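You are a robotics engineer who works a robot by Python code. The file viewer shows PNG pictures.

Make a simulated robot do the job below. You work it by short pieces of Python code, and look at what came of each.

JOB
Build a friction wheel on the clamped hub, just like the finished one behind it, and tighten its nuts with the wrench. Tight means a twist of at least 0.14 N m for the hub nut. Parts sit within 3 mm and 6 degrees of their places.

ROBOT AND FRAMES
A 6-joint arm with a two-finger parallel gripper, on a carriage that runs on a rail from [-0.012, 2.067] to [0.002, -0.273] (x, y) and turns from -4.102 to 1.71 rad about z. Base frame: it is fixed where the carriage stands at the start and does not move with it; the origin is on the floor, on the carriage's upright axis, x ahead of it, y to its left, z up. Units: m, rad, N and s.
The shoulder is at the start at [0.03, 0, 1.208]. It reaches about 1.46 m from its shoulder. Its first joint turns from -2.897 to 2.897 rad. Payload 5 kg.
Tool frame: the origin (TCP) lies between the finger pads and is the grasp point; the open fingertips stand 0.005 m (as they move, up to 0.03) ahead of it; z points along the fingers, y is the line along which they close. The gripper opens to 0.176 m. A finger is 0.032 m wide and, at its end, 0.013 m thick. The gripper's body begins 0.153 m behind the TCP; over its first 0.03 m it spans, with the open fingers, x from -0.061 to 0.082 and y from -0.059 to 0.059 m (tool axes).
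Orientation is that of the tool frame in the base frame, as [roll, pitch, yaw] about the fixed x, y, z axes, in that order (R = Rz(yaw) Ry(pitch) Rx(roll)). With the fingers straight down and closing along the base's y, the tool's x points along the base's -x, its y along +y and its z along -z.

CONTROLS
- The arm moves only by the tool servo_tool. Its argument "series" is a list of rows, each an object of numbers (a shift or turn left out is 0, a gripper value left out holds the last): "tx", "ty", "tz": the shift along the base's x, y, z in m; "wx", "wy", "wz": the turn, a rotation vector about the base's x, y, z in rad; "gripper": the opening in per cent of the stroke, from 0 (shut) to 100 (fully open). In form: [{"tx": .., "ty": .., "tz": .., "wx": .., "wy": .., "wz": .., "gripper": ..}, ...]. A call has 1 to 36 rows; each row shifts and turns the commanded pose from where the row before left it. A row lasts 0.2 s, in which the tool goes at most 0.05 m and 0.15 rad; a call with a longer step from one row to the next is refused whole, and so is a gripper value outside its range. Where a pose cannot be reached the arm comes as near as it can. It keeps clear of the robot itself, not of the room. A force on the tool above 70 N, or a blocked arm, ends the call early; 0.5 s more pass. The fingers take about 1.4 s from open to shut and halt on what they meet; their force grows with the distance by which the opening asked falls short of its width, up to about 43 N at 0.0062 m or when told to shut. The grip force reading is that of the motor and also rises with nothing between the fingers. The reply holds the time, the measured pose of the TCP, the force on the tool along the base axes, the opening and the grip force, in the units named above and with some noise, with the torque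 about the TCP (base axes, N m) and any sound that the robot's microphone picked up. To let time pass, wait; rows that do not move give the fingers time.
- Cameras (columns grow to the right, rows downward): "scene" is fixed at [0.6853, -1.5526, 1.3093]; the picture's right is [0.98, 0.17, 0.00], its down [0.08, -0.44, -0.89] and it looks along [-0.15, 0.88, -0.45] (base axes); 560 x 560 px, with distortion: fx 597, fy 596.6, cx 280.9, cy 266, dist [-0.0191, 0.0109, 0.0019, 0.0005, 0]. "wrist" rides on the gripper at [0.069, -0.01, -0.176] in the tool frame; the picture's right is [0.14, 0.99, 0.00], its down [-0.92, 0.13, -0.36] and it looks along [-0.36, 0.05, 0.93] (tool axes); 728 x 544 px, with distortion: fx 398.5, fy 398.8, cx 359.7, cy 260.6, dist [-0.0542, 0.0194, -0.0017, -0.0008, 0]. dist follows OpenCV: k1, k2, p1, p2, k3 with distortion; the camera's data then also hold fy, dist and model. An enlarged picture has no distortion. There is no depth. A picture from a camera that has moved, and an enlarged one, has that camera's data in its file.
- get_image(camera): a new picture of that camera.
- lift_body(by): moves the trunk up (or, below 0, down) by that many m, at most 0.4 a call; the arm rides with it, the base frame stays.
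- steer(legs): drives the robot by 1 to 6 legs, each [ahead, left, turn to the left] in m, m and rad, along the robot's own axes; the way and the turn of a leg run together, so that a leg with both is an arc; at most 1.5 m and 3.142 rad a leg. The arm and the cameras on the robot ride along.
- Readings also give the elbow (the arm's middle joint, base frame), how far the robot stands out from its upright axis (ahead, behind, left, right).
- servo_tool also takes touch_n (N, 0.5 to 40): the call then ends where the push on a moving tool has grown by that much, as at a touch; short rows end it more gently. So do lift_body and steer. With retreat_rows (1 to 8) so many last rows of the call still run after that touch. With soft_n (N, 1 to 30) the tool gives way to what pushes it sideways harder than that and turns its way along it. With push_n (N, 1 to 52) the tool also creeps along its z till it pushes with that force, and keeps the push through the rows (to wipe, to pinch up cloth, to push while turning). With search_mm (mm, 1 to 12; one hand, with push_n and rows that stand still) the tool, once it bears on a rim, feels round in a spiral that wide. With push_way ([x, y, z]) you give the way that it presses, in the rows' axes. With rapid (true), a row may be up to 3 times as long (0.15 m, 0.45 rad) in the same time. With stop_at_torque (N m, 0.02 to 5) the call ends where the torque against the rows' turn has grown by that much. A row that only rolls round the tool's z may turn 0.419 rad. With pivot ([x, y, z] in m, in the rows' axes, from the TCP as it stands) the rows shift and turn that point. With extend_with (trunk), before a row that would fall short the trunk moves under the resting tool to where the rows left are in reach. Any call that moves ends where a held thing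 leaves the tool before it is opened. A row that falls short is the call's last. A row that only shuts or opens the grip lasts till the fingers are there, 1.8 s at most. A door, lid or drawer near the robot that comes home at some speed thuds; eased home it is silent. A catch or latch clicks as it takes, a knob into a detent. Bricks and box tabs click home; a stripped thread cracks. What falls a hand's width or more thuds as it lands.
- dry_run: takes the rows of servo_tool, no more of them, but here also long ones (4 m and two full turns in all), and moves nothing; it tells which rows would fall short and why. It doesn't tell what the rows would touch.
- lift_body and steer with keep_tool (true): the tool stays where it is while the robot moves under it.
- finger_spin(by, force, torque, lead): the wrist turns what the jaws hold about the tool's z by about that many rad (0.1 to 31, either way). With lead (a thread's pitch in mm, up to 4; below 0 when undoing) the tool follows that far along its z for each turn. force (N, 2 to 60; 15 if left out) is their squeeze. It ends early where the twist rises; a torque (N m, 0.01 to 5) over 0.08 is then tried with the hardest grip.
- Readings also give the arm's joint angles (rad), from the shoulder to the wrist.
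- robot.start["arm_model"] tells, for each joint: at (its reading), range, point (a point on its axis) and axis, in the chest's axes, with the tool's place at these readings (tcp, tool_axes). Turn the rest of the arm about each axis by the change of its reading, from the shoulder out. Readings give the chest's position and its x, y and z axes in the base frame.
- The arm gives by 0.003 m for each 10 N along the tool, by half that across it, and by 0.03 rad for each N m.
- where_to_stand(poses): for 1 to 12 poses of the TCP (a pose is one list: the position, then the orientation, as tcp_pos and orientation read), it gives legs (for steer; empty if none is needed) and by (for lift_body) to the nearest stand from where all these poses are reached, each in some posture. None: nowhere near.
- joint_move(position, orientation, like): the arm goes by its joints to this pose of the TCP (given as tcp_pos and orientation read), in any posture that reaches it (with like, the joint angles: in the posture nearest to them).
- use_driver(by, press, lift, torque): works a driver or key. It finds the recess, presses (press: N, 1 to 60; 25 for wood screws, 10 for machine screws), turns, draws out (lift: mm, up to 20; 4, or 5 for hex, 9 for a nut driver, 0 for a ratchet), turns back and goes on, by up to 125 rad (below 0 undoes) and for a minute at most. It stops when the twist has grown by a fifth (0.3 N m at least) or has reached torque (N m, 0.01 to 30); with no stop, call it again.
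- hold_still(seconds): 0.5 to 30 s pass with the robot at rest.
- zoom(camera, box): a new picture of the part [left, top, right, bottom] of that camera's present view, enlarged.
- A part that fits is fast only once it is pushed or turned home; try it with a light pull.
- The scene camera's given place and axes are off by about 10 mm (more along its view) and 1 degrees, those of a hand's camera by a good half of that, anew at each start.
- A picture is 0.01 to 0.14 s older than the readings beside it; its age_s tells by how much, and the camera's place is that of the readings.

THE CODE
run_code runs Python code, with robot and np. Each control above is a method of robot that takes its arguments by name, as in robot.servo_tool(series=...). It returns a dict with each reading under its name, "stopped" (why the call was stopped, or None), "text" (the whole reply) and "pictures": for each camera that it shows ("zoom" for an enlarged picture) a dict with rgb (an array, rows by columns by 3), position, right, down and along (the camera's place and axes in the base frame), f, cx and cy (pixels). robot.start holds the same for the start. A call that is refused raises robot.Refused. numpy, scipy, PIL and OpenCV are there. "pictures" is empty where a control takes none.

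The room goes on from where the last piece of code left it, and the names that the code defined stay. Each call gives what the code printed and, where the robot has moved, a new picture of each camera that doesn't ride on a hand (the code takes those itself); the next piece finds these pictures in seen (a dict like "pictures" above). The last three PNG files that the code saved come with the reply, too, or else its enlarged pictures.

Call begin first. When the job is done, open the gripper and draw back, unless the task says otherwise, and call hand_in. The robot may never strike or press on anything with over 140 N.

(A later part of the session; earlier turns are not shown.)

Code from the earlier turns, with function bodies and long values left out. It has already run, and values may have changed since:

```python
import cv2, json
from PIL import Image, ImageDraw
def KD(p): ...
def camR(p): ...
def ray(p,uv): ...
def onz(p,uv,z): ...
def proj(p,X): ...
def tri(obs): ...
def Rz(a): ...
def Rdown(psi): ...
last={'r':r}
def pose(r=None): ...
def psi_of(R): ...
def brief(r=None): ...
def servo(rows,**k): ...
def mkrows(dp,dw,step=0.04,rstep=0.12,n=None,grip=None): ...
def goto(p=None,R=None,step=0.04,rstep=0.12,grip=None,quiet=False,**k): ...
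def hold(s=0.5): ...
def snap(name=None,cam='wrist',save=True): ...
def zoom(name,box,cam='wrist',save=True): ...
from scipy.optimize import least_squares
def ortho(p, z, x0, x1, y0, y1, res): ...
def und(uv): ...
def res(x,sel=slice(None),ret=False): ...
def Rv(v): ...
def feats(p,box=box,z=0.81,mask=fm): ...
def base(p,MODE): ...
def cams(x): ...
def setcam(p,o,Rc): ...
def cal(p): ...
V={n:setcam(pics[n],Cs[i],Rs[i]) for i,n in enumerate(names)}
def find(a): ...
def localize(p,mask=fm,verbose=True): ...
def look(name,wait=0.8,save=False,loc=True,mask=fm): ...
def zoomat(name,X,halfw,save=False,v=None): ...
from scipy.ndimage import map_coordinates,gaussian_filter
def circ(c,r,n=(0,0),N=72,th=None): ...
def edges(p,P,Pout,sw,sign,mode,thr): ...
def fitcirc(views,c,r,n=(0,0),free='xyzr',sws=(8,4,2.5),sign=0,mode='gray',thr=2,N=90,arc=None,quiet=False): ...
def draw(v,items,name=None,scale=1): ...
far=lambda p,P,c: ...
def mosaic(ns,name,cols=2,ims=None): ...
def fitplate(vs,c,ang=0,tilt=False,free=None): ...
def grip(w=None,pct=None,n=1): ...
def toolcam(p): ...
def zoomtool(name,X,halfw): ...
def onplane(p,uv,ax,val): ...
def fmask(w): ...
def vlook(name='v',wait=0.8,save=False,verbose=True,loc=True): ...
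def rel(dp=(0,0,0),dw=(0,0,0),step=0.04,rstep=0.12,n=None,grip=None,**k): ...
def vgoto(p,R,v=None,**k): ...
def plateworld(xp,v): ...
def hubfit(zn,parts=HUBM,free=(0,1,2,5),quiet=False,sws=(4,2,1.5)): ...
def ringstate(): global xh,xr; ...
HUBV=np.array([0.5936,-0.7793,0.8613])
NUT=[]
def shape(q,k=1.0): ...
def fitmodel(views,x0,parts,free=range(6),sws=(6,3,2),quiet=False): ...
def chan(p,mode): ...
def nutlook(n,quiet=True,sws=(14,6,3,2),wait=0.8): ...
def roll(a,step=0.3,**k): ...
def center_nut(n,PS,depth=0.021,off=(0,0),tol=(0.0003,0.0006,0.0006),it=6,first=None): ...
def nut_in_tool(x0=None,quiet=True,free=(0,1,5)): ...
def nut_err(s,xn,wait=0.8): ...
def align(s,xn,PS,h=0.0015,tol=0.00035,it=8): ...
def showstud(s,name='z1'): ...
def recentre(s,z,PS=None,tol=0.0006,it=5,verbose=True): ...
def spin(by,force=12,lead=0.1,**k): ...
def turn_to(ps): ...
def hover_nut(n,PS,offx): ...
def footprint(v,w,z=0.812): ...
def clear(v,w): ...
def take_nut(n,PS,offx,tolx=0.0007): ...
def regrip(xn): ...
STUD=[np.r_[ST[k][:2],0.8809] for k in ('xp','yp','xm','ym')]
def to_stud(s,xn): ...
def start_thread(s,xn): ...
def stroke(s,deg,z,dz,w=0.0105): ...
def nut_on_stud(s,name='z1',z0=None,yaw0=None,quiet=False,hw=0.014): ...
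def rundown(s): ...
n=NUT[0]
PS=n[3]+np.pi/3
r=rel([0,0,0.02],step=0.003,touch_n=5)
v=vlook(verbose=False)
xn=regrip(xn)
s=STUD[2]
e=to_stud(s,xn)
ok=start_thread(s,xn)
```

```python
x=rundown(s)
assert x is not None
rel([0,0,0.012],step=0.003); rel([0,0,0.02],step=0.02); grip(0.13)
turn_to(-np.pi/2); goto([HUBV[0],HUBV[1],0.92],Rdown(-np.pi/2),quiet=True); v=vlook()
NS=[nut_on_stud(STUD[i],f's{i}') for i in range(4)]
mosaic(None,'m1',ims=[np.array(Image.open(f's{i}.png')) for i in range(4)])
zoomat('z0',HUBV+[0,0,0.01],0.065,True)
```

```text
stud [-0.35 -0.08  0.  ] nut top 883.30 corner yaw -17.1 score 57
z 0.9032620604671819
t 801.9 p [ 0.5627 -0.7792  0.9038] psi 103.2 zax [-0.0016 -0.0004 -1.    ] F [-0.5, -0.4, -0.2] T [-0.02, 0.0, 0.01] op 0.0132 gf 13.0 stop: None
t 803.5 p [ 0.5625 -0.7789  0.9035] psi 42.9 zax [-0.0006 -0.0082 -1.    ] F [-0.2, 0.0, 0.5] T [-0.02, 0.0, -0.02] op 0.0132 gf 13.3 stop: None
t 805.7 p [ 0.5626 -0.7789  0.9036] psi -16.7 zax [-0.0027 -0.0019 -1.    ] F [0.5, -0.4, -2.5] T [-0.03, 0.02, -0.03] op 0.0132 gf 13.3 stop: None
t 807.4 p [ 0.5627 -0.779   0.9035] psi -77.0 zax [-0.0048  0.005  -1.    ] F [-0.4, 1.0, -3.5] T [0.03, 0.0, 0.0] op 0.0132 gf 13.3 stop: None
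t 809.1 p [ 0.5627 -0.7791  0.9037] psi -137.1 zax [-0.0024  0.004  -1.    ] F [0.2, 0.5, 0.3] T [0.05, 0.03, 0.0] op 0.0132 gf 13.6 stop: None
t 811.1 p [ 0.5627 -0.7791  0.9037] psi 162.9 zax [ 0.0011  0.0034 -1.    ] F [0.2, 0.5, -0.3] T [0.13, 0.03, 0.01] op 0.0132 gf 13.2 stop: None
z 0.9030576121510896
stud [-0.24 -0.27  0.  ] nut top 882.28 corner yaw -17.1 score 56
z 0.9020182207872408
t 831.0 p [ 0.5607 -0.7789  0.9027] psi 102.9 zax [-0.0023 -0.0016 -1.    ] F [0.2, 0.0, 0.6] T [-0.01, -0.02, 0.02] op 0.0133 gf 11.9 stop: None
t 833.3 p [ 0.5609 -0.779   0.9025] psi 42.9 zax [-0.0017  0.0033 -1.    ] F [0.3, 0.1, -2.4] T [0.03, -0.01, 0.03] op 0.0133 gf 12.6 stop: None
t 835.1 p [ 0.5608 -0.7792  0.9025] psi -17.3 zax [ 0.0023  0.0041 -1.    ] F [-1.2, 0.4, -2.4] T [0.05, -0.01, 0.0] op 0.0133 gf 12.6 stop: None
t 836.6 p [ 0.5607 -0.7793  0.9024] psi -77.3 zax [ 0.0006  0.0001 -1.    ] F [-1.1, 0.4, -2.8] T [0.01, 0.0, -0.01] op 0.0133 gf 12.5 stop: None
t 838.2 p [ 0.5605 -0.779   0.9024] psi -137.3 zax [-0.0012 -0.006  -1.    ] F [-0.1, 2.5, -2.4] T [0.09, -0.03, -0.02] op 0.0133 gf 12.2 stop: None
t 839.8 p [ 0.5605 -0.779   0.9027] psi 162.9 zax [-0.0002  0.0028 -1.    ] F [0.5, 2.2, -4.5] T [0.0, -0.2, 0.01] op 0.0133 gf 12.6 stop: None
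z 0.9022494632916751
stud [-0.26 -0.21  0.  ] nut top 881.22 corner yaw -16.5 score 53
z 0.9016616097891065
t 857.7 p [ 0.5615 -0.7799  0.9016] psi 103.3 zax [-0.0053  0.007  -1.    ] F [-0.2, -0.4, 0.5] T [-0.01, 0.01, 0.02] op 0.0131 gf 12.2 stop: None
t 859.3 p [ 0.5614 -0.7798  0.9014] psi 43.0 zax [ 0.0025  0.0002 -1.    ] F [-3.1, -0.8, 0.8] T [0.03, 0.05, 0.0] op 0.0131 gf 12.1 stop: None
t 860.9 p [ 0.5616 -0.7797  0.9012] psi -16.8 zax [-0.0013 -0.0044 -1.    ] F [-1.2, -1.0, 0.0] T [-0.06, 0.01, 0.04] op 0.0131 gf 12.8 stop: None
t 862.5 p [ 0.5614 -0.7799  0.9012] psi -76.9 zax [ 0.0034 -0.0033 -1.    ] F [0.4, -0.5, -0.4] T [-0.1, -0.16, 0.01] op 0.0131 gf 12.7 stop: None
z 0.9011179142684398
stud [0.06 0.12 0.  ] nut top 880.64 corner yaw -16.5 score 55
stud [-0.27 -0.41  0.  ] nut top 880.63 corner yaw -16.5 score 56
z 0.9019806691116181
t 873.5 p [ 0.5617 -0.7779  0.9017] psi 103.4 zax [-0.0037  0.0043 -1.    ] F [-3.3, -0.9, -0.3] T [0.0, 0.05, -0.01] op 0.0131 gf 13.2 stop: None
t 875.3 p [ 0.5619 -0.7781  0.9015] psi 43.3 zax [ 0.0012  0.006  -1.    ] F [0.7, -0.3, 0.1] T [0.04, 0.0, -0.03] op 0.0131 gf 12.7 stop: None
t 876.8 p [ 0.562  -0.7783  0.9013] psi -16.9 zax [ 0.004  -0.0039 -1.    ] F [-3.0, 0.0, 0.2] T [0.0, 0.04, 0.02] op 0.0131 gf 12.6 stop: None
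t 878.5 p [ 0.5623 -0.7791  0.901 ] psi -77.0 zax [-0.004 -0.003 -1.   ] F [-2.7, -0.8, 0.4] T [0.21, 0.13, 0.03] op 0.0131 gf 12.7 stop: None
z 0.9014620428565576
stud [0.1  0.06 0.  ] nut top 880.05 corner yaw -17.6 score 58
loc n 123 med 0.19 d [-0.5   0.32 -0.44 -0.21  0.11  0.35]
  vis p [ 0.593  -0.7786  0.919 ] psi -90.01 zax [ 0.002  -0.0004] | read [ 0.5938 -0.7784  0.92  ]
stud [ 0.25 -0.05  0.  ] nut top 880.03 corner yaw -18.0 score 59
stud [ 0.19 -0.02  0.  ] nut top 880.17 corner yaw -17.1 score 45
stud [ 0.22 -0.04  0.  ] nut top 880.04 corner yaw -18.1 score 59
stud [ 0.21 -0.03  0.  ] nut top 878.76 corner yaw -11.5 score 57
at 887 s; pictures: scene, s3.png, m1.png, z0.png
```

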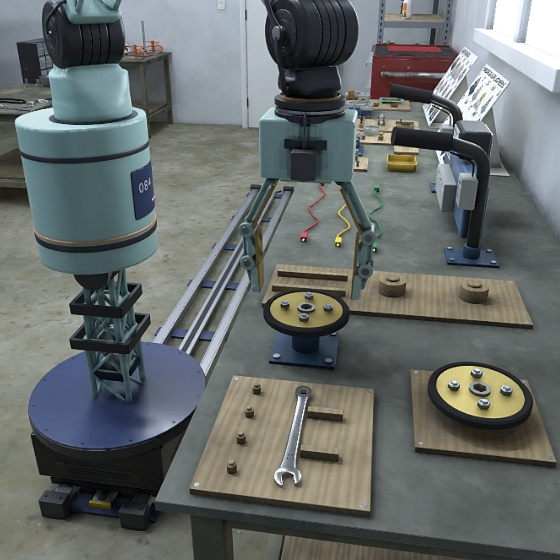

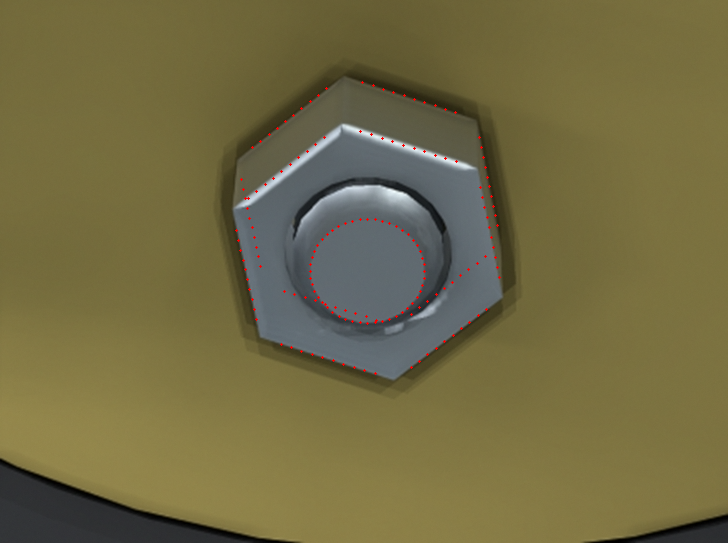

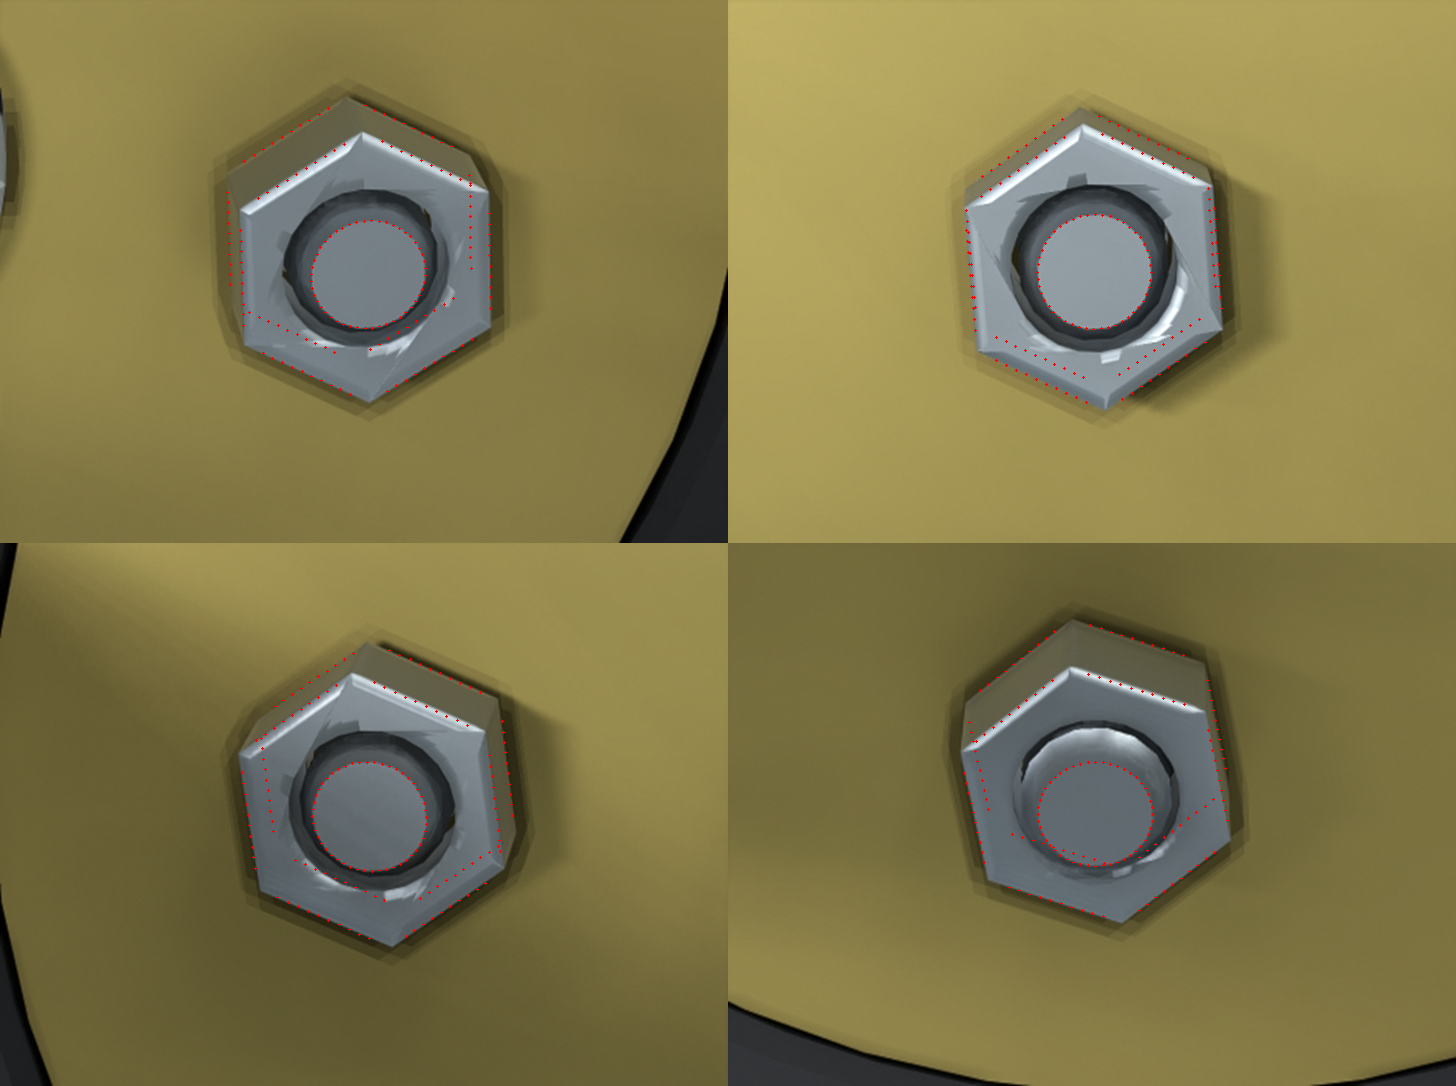

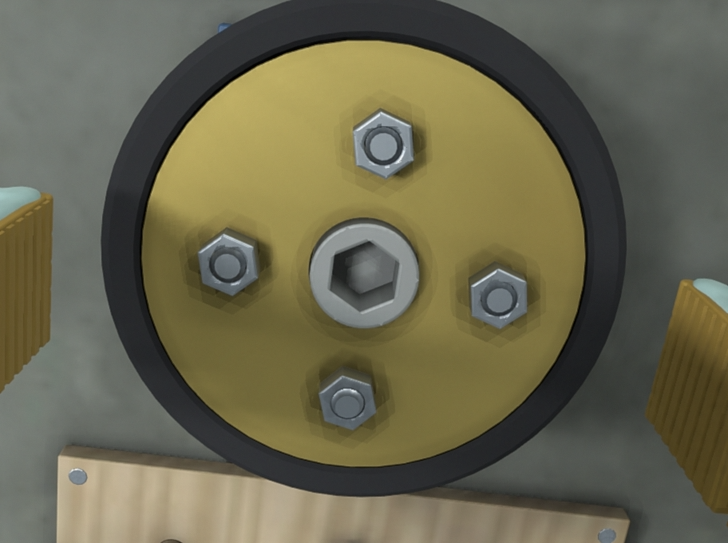

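```python
rel([0,0,0.02],step=0.02); turn_to(np.radians(90.3)); grip(0.022)
goto([0.608,-0.968,0.93],Rdown(np.radians(90.3)),step=0.03,quiet=True)
goto([0.608,-0.968,0.862],Rdown(np.radians(90.3)),step=0.012,quiet=True); v=vlook(save=True)
zoomat('wj',[0.609,-1.054,0.8154],0.02,True)
im,_,_=ortho(V['wa'],0.8145,0.585,0.635,-1.075,-0.89,0.000125); im=im.copy()
for y in np.arange(-1.07,-0.89,0.01): u=int((y+1.075)/0.000125); cv2.line(im,(u,0),(u,12),(255,255,255)); cv2.putText(im,'%.2f'%y,(u-18,26),0,0.4,(255,255,255))
for x in np.arange(0.59,0.635,0.005): u=int((x-0.585)/0.000125); cv2.line(im,(0,u),(12,u),(255,255,255)); cv2.putText(im,'%.3f'%x,(12,u+4),0,0.4,(255,255,255))
Image.fromarray(im).save('m1.png')
```

```text
loc n 38 med 0.37 d [ 0.36 -0.88 -1.31  0.87 -0.36 -0.35]
  vis p [ 0.6105 -0.9691  0.8611] psi 90.27 zax [-0.0003  0.0002] | read [ 0.6096 -0.968   0.8627]
at 899 s; pictures: scene, v.png, wj.png, m1.png
```

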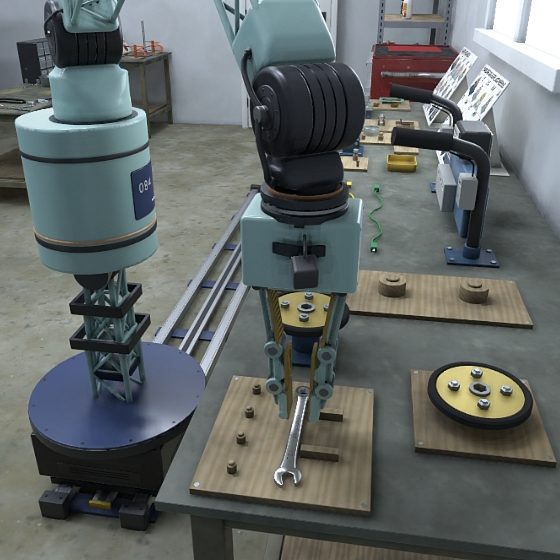

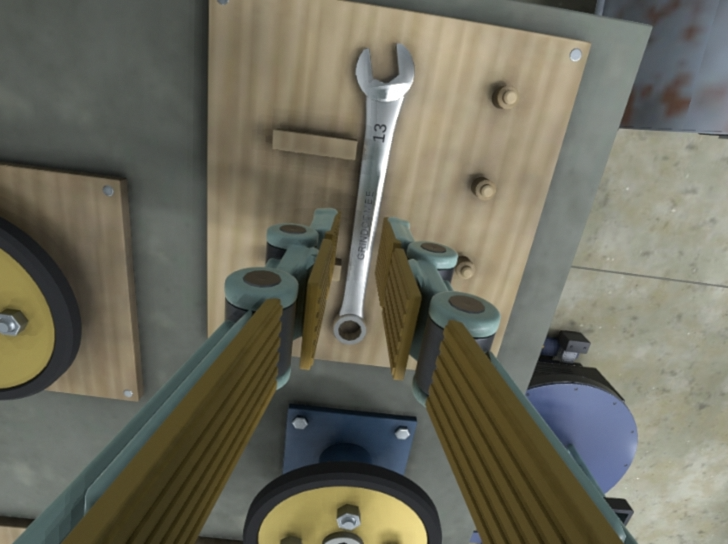

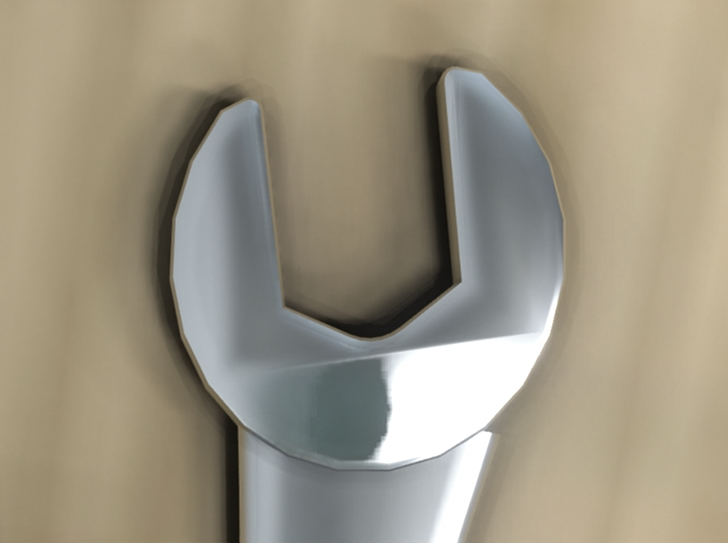

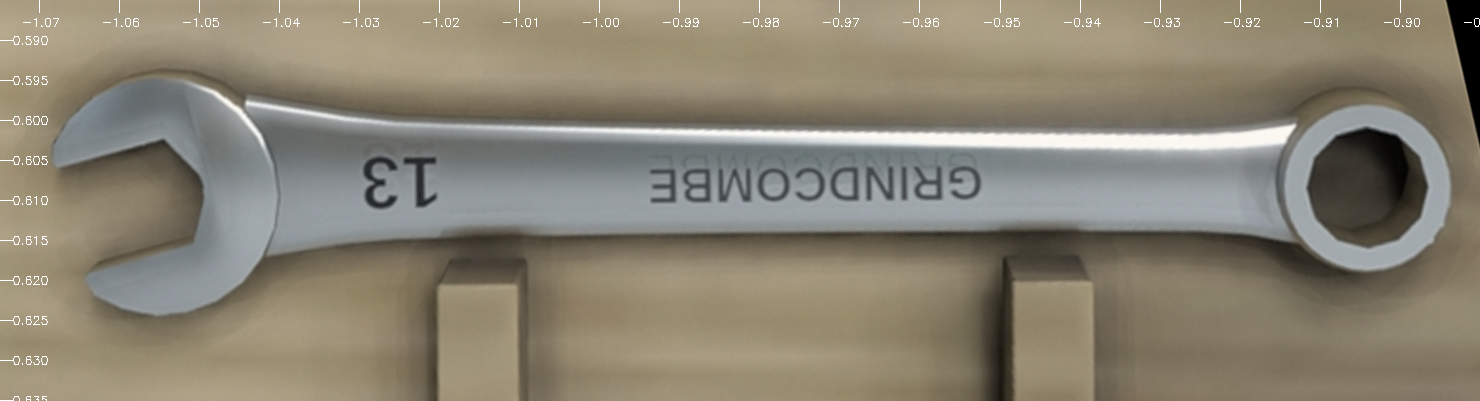

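```python
J=onz(V['wj'],[(283,307),(461,283),(260,104),(444,76),(370,339)],0.8154); print(J, np.linalg.norm(J[0]-J[1]))
for a,b in ((0,2),(1,3)): d=J[b]-J[a]; print(np.degrees(np.arctan2(d[1],d[0])),np.linalg.norm(d))
grip(0.0195); PS=np.radians(90.0)
G=np.array([0.6073,-0.9690,0])
vgoto(G+[0,0,0.850],Rdown(PS),step=0.003); recentre(G,0.849,PS,tol=0.0007)
r=rel([0,0,-0.009],step=0.002,touch_n=3); brief(); assert not r['stopped']
r=rel([0,0,-0.007],step=0.0005,touch_n=2.5); brief(); v=vlook(save=True)
```

```text
[[ 0.6146 -1.0509  0.8154]
 [ 0.6015 -1.0544  0.8154]
 [ 0.6183 -1.0641  0.8154]
 [ 0.6052 -1.0679  0.8154]
 [ 0.6077 -1.0497  0.8154]] 0.013524592257662744
-74.05158758753686 0.013774551034554054
-74.59536345526892 0.013942366498810558
  d [ 0.08  0.05 -1.6 ] w [ 0.0008 -0.0018 -0.005 ]
  d [ 0.11 -0.04 -0.32] w [ 0.0006 -0.0014 -0.0059]
t 903.8 p [ 0.6072 -0.968   0.8404] psi 90.3 zax [-0.0006  0.001  -1.    ] F [0.2, 0.5, 0.2] T [0.03, 0.0, 0.0] op 0.0192 gf 0.2 stop: None
t 906.2 p [ 0.6074 -0.9667  0.8382] psi 90.3 zax [-0.0006 -0.001  -1.    ] F [0.6, -0.5, 0.2] T [0.01, 0.0, -0.07] op 0.0192 gf 0.0 stop: stopped in row 10: the force on the tool changed by as much as was asked; the commanded pose now lies on the row's line, as far along as the tool got
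loc n 28 med 0.31 d [-0.02 -1.02 -1.3   0.46 -0.13  0.15]
  vis p [ 0.6072 -0.9684  0.8365] psi 90.32 zax [-0.0004 -0.001 ] | read [ 0.6074 -0.9667  0.8382]
at 907 s; pictures: scene, v.png
```

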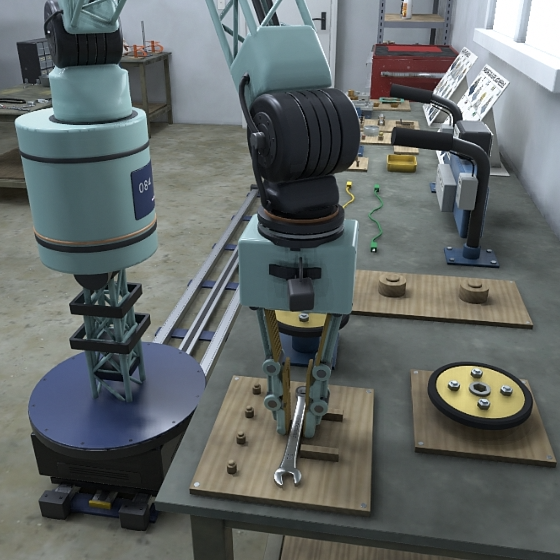

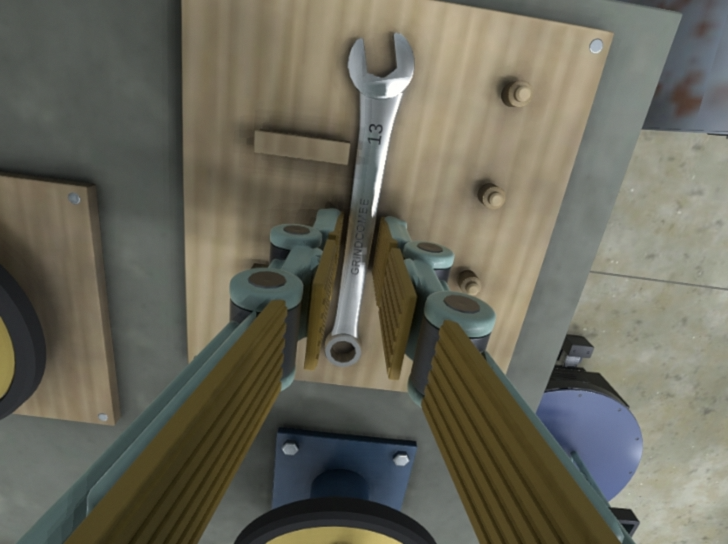

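```python
grip(0.006); hold(0.6); brief(); v=vlook()
zoomtool('wj0',[0.086,0,0.021],0.02); zoomtool('wr0',[-0.063,0,0.018],0.02); WPICK=(v['pt'].copy(),v['Rt'].copy())
r=rel([0,0,0.020],step=0.002); brief(); v=vlook(); brief()
zoomtool('wj1',[0.086,0,0.021],0.02); zoomtool('wr1',[-0.063,0,0.018],0.02)
mosaic(['wj0','wj1','wr0','wr1'],'m1'); zoom('z2',[240,370,360,490],cam='scene');
print([V[k]['cx'] for k in ('wj0','wj1','wr0','wr1')],[V[k]['cy'] for k in ('wj0','wj1','wr0','wr1')])
```

```text
t 908.4 p [ 0.6074 -0.9667  0.8381] psi 90.3 zax [-0.0006 -0.001  -1.    ] F [0.9, 0.2, 0.1] T [-0.02, 0.03, 0.01] op 0.0136 gf 26.1 stop: None
loc n 29 med 0.4 d [-0.03 -0.97 -1.28  0.61  0.12 -0.04]
  vis p [ 0.6072 -0.9683  0.8364] psi 90.31 zax [-0.0007 -0.0008] | read [ 0.6074 -0.9667  0.8381]
t 911.7 p [ 0.6073 -0.9679  0.8575] psi 90.3 zax [-0.0006  0.001  -1.    ] F [-0.5, 0.8, -0.8] T [0.0, -0.02, 0.01] op 0.0136 gf 26.6 stop: None
loc n 31 med 0.32 d [ 0.07 -0.21 -1.39  0.17  0.08  0.48]
  vis p [ 0.6074 -0.9685  0.8565] psi 90.32 zax [-0.0014 -0.0004] | read [ 0.6074 -0.9681  0.8573]
t 912.5 p [ 0.6074 -0.9681  0.8573] psi 90.3 zax [-0.0006  0.001  -1.    ] F [0.3, -0.7, -1.5] T [0.02, 0.03, -0.02] op 0.0136 gf 25.7 stop: None
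[218.6, 218.6, 492.7, 492.7] [1418.9, 1418.9, -424.4, -424.4]
at 912 s; pictures: scene, m1.png, z2.png
```

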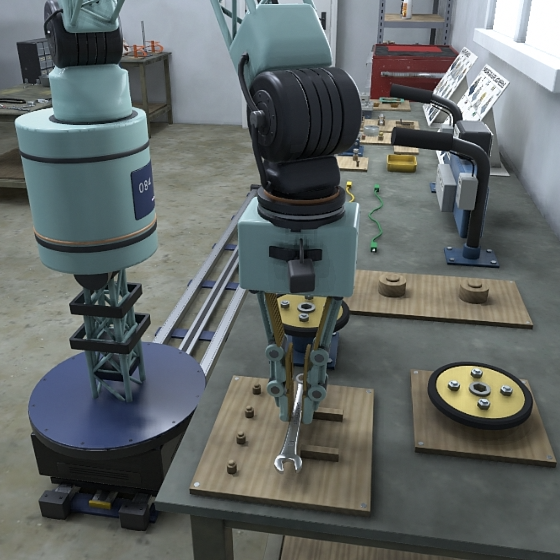

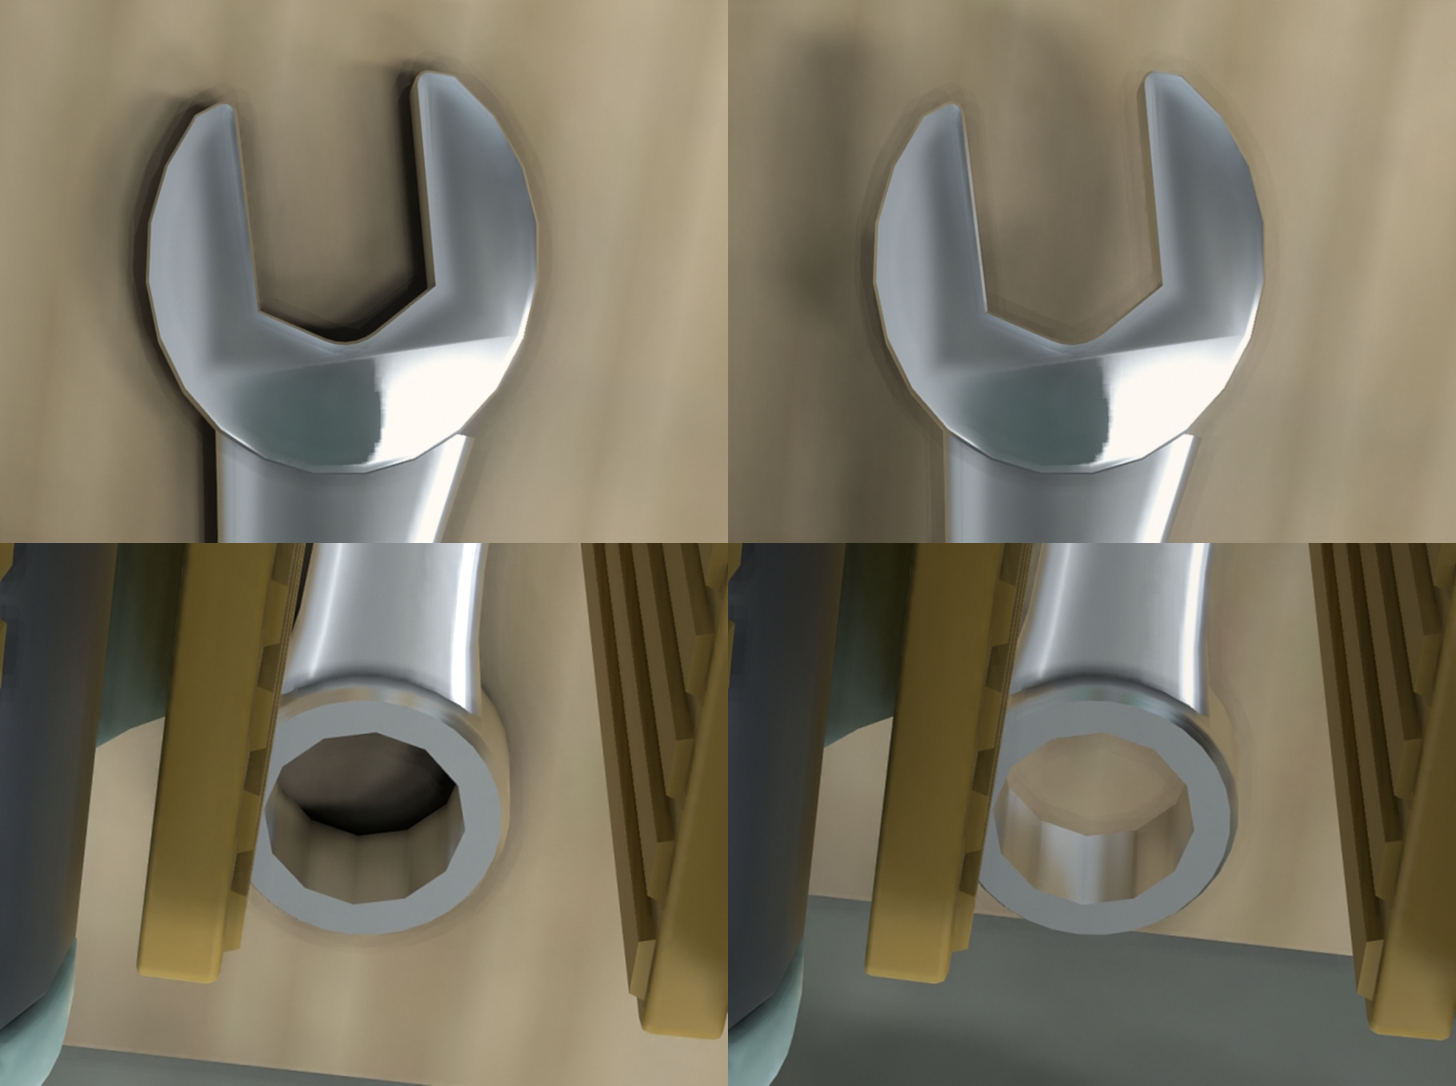

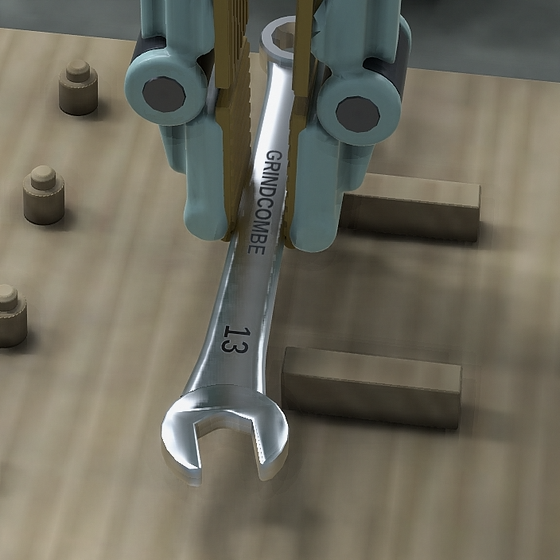

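```python
GB=np.array([0.641,-0.9695,0])
vgoto(GB+[0,0,0.8565],Rdown(PS),step=0.008); v=vlook()
vgoto(GB+[0,0,0.850],Rdown(PS),step=0.002,touch_n=2.5); brief()
r=rel([0,0,-0.009],step=0.0005,touch_n=2.5); brief(); v=vlook()
zoomtool('wj1',[0.086,0,0.021],0.02); zoomtool('wr1',[-0.063,0,0.018],0.02)
mosaic(['wj1','wr1'],'m1'); zoom('z2',[260,370,380,490],cam='scene');
```

```text
loc n 29 med 0.3 d [ 0.58 -0.1  -0.89  0.14 -1.3   1.35]
  vis p [ 0.6405 -0.9695  0.856 ] psi 89.88 zax [-0.0007  0.0015] | read [ 0.6403 -0.9692  0.8566]
t 915.8 p [ 0.6407 -0.9694  0.8509] psi 89.8 zax [-0.0016  0.002  -1.    ] F [0.2, 0.8, -1.0] T [0.0, 0.02, -0.01] op 0.0136 gf 26.5 stop: None
t 918.1 p [ 0.6406 -0.9694  0.8491] psi 89.8 zax [-0.0016  0.     -1.    ] F [0.4, 0.5, 0.1] T [-0.04, 0.01, 0.01] op 0.0136 gf 26.8 stop: stopped in row 9: the force on the tool changed by as much as was asked; the commanded pose now lies on the row's line, as far along as the tool got
loc n 29 med 0.32 d [ 0.73 -0.25 -1.65  0.2  -0.65  1.39]
  vis p [ 0.6419 -0.9698  0.847 ] psi 89.86 zax [-0.0016 -0.0006] | read [ 0.6406 -0.9694  0.8491]
at 919 s; pictures: scene, m1.png, z2.png
```

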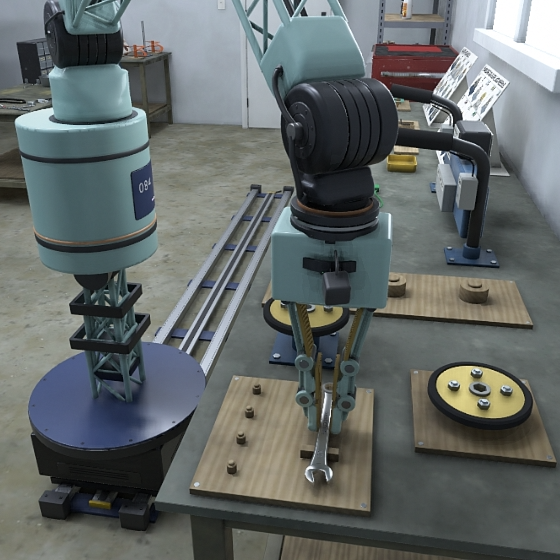

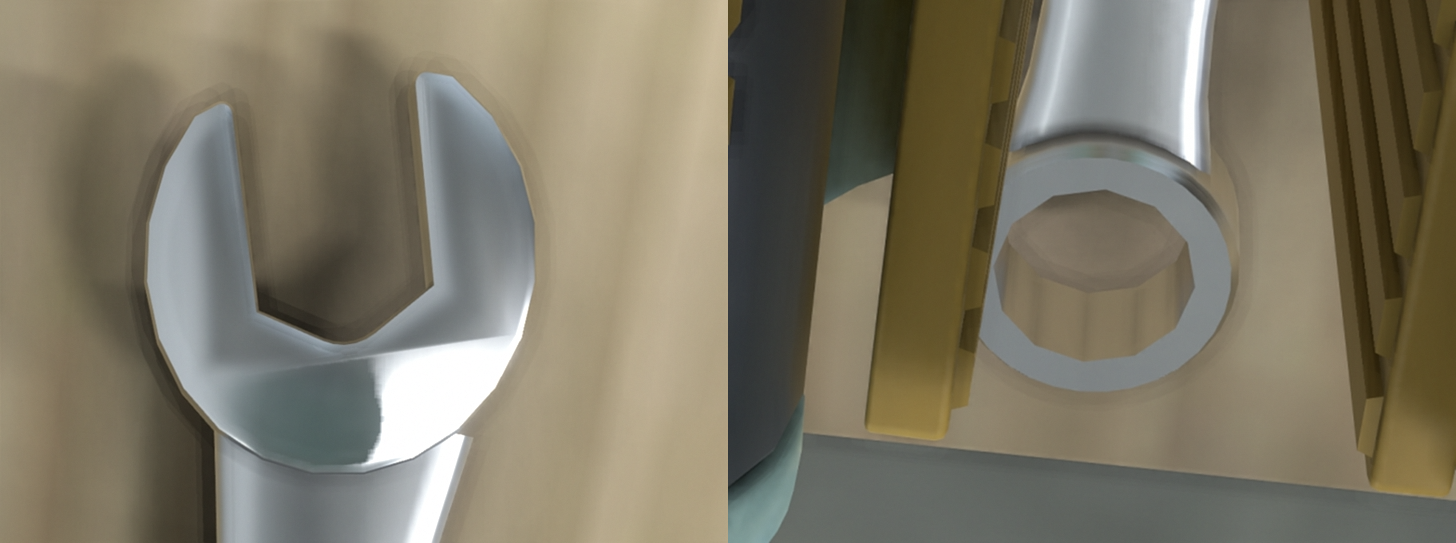

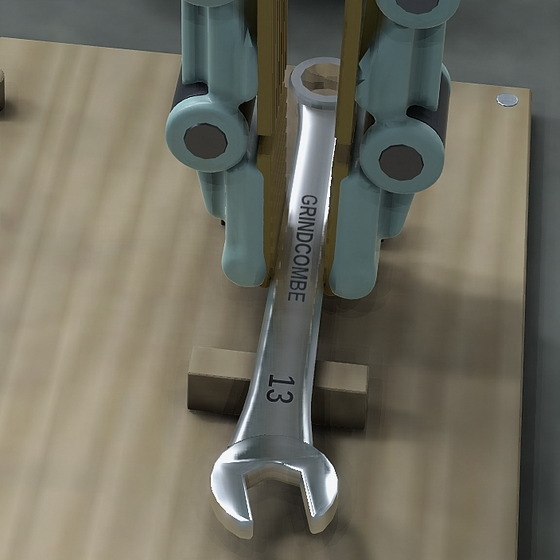

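```python
grip(0.020); v=vlook()
r=rel([0,0,0.8410-v['pt'][2]],step=0.001,touch_n=3); brief(); assert not r['stopped']
grip(pct=0); hold(0.6); brief(); v=vlook()
zoomtool('wj0',[0.086,0,0.015],0.02); zoomtool('wr0',[-0.063,0,0.012],0.02); WBLK=(v['pt'].copy(),v['Rt'].copy())
r=rel([0,0,0.020],step=0.002); brief(); v=vlook(); brief()
zoomtool('wj1',[0.086,0,0.015],0.02); zoomtool('wr1',[-0.063,0,0.012],0.02)
mosaic(['wj0','wj1','wr0','wr1'],'m1')
```

```text
loc n 28 med 0.36 d [-0.34 -0.24 -1.28  0.09 -0.39  0.88]
  vis p [ 0.6409 -0.9699  0.8472] psi 89.87 zax [-0.0008 -0.0001] | read [ 0.6413 -0.9688  0.8487]
t 922.1 p [ 0.6407 -0.9699  0.8428] psi 89.8 zax [-0.0016  0.     -1.    ] F [0.1, -0.1, -0.3] T [0.01, -0.03, -0.02] op 0.0198 gf 0.1 stop: None
t 923.5 p [ 0.6407 -0.97    0.8424] psi 89.8 zax [-0.0016  0.     -1.    ] F [-0.5, 0.3, 0.4] T [0.0, 0.0, -0.05] op 0.0133 gf 42.7 stop: None
loc n 24 med 0.37 d [ 0.51  0.26 -1.45  1.03 -0.43  1.16]
  vis p [ 0.6413 -0.9698  0.8407] psi 89.87 zax [-0.001   0.0003] | read [ 0.6407 -0.97    0.8424]
t 926.6 p [ 0.6416 -0.9717  0.8602] psi 89.8 zax [-0.0016  0.     -1.    ] F [-0.1, 0.0, -1.7] T [-0.01, 0.01, -0.02] op 0.0133 gf 42.6 stop: None
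loc n 26 med 0.31 d [ 0.77 -0.14 -0.57  0.12 -1.29  1.64]
  vis p [ 0.6413 -0.9699  0.8609] psi 89.89 zax [-0.0007  0.0004] | read [ 0.6405 -0.9703  0.8617]
t 927.4 p [ 0.6405 -0.9703  0.8617] psi 89.8 zax [-0.0016  0.     -1.    ] F [0.3, 0.9, -0.6] T [0.0, 0.0, -0.01] op 0.0133 gf 43.0 stop: None
at 927 s; pictures: scene, m1.png
```

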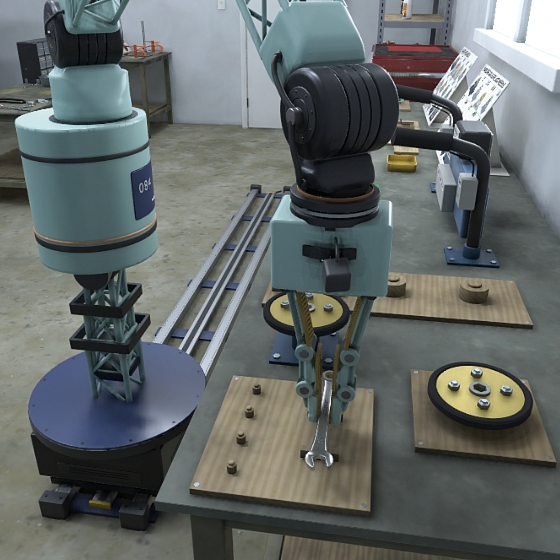

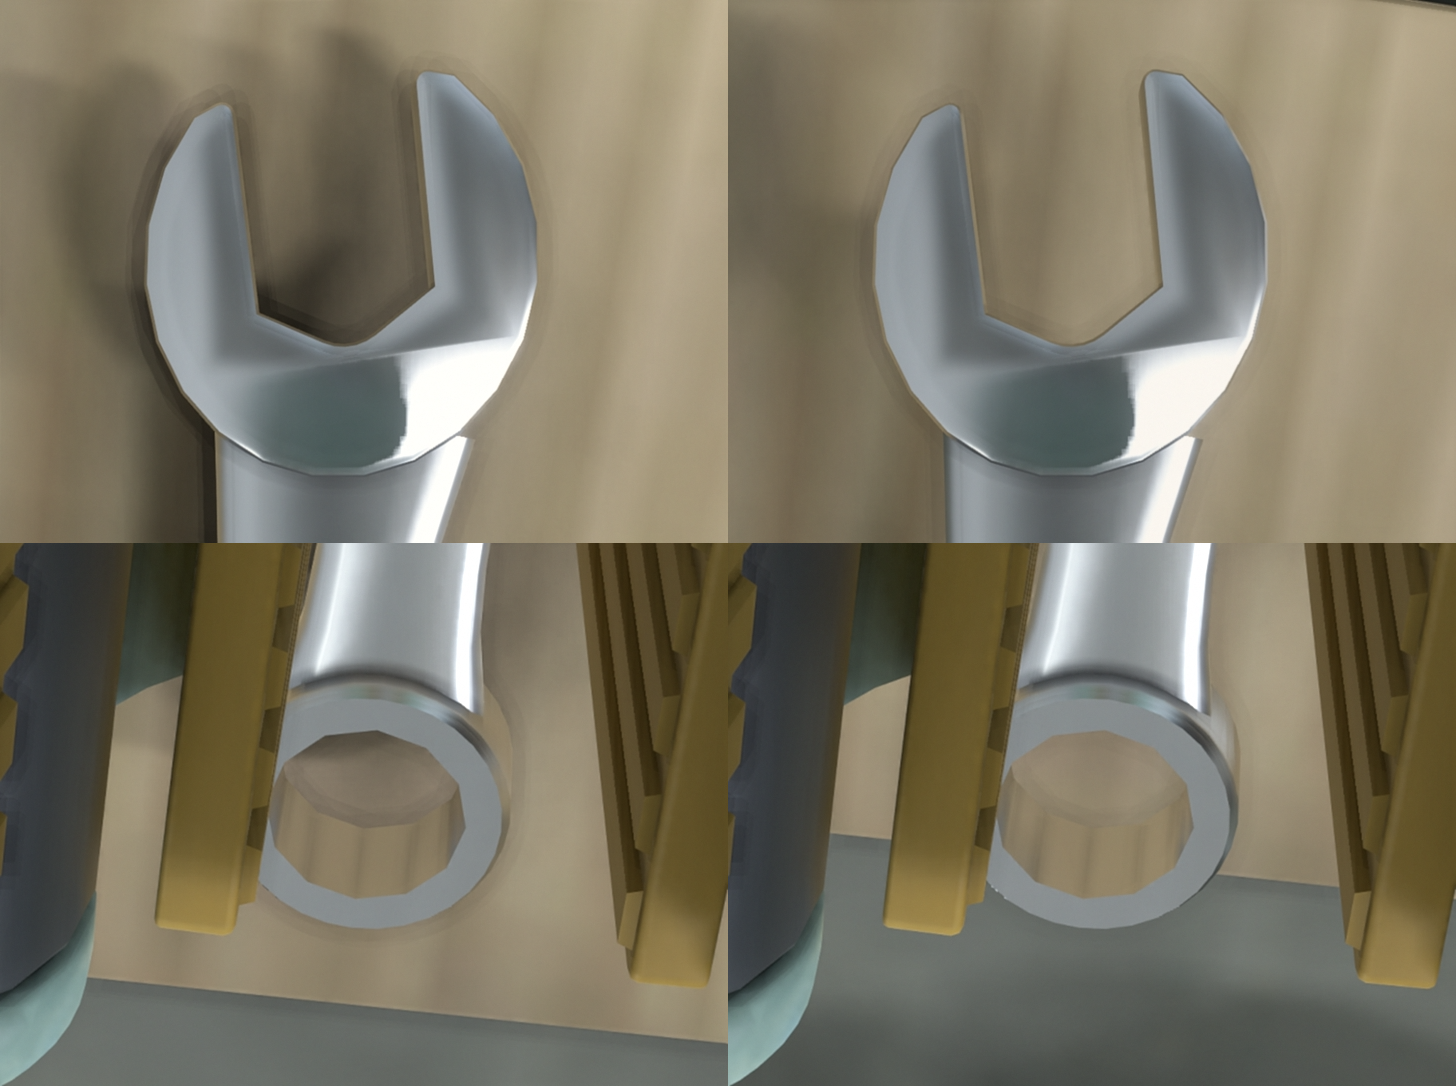

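```python
ZJ=0.0144
pj=V['wj1_t']
JP=onplane(pj,[(258,313),(434,287),(233,112),(421,82),(345,345)],2,ZJ); print(JP*1000,np.linalg.norm(JP[0]-JP[1]))
u=(JP[2]-JP[0])+(JP[3]-JP[1]); u/=np.linalg.norm(u); JANG=np.arctan2(u[1],u[0]); print('jaw dir in tool',np.degrees(JANG))
JC=(JP[0]+JP[1])/2+u*0.0053; JC[2]=ZJ+0.00275; print(JC*1000)
OUT=[(216,107),(194,118),(163,168),(149,226),(148,285),(160,340),(184,392),(216,430)],[(455,74),(493,111),(522,162),(536,222),(535,281),(523,341),(497,390),(465,428)]
segs=[((258,313),(233,112)),((434,287),(421,82))]+[(o[i],o[i+1]) for o in OUT for i in range(1,7)]
WSEG=[onplane(pj,list(sg),2,ZJ) for sg in segs]
def jaw_pts(d=(0,0,0),n=6):
    t=np.linspace(0.12,0.88,n)[:,None]; M=Rz(d[2]); out=[];nr=[]
    for a,b in WSEG:
        P=a*(1-t)+b*t; out.append(JC+(P-JC)@M.T+[d[0],d[1],0])
    return out
def jaw_fit(name='wj',quiet=False):
    zoomtool(name,[0.086,0,0.015],0.02); p=V[name+'_t']; d=np.zeros(3); g=chan(p,'steel')
    for sw in (10,4,2.5):
        E=[]
        for P in jaw_pts(d):
            uv=proj(p,P); tg=uv[-1]-uv[0]; nr=np.array([tg[1],-tg[0]])/np.linalg.norm(tg)
            s_=np.arange(-sw-1,sw+1.01,0.25); q=uv[:,None]+nr*s_[None,:,None]
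            gg=map_coordinates(g,[q[...,1],q[...,0]],order=1,mode='nearest'); dd=abs(gg[:,8:]-gg[:,:-8]); k=dd.argmax(1)
            E.append((uv+nr*s_[4:-4][k][:,None],nr,(k>0)&(k<dd.shape[1]-1)))
        f=lambda d: np.concatenate([((proj(p,P)-e)@nr)[ok] for P,(e,nr,ok) in zip(jaw_pts(d),E)])
        d=least_squares(f,d,loss='cauchy',f_scale=1.0,x_scale=0.001).x
    if not quiet: print('  jaw shift mm',np.round(d[:2]*1000,2),'deg %.2f'%np.degrees(d[2]))
    return d
D0=jaw_fit(); draw('wj_t',jaw_pts(D0),'z1')
def wpose(s,ps,back=0,zmid=0.8770):
    Rd=Rdown(ps); uj=Rd@np.array([np.cos(JANG),np.sin(JANG),0])
    return np.r_[s[:2],zmid]-uj*back-Rd@JC,Rd
def jaw_world(v): 
    c=v['pt']+v['Rt']@JC; uj=v['Rt']@np.array([np.cos(JANG),np.sin(JANG),0]); return c,uj
def psi_for(corner,near):
    # psi nearest to 'near' at which the jaw points along a corner of the nut
    a0=np.arctan2(*(Rdown(0)@np.array([np.cos(JANG),np.sin(JANG),0]))[1::-1])
    ps=corner-a0; return ps+np.round((near-ps)/(np.pi/3))*np.pi/3
i=3; s=STUD[i]; ps=psi_for(NS[i][5],np.radians(-20)); print(np.degrees(ps))
p0,_=pose(); goto(np.r_[p0[:2],0.935],step=0.02,quiet=True)
turn_to(ps); p,Rd=wpose(s,ps,back=0.0145)
goto(np.r_[p[:2],0.935],Rd,step=0.02,quiet=True); goto(p+[0,0,0.012],Rd,step=0.008); v=vlook(save=True)
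d=jaw_fit(); x=nut_on_stud(s,'z0',hw=0.022)
```

```text
[[ 82.3715  -7.6208  14.4   ]
 [ 85.9812   5.3604  14.4   ]
 [ 95.4419 -11.3874  14.4   ]
 [ 99.2812   2.072   14.4   ]
 [ 81.0955  -0.7041  14.4   ]] 0.013473709286609445
jaw dir in tool -14.977704656800546
[89.2963 -2.5    17.15  ]
  jaw shift mm [-0.08 -0.1 ] deg -1.31
-26.467787494471178
t 935.4 p [ 0.6893 -0.8515  0.9058] psi -26.5 zax [-0.0006  0.0032 -1.    ] F [0.4, -0.5, -1.5] T [0.02, -0.01, 0.0] op 0.0133 gf 42.4 stop: None
loc n 94 med 0.21 d [-0.16 -0.57 -0.81 -0.11  0.63 -0.75]
  vis p [ 0.6898 -0.8523  0.9065] psi -26.63 zax [0.0012 0.0023] | read [ 0.6889 -0.8505  0.9071]
  jaw shift mm [ 0.   -0.04] deg 0.05
stud [ 0.06 -0.11  0.  ] nut top 878.65 corner yaw -11.1 score 58
at 936 s; pictures: scene, z1.png, v.png, z0.png
```

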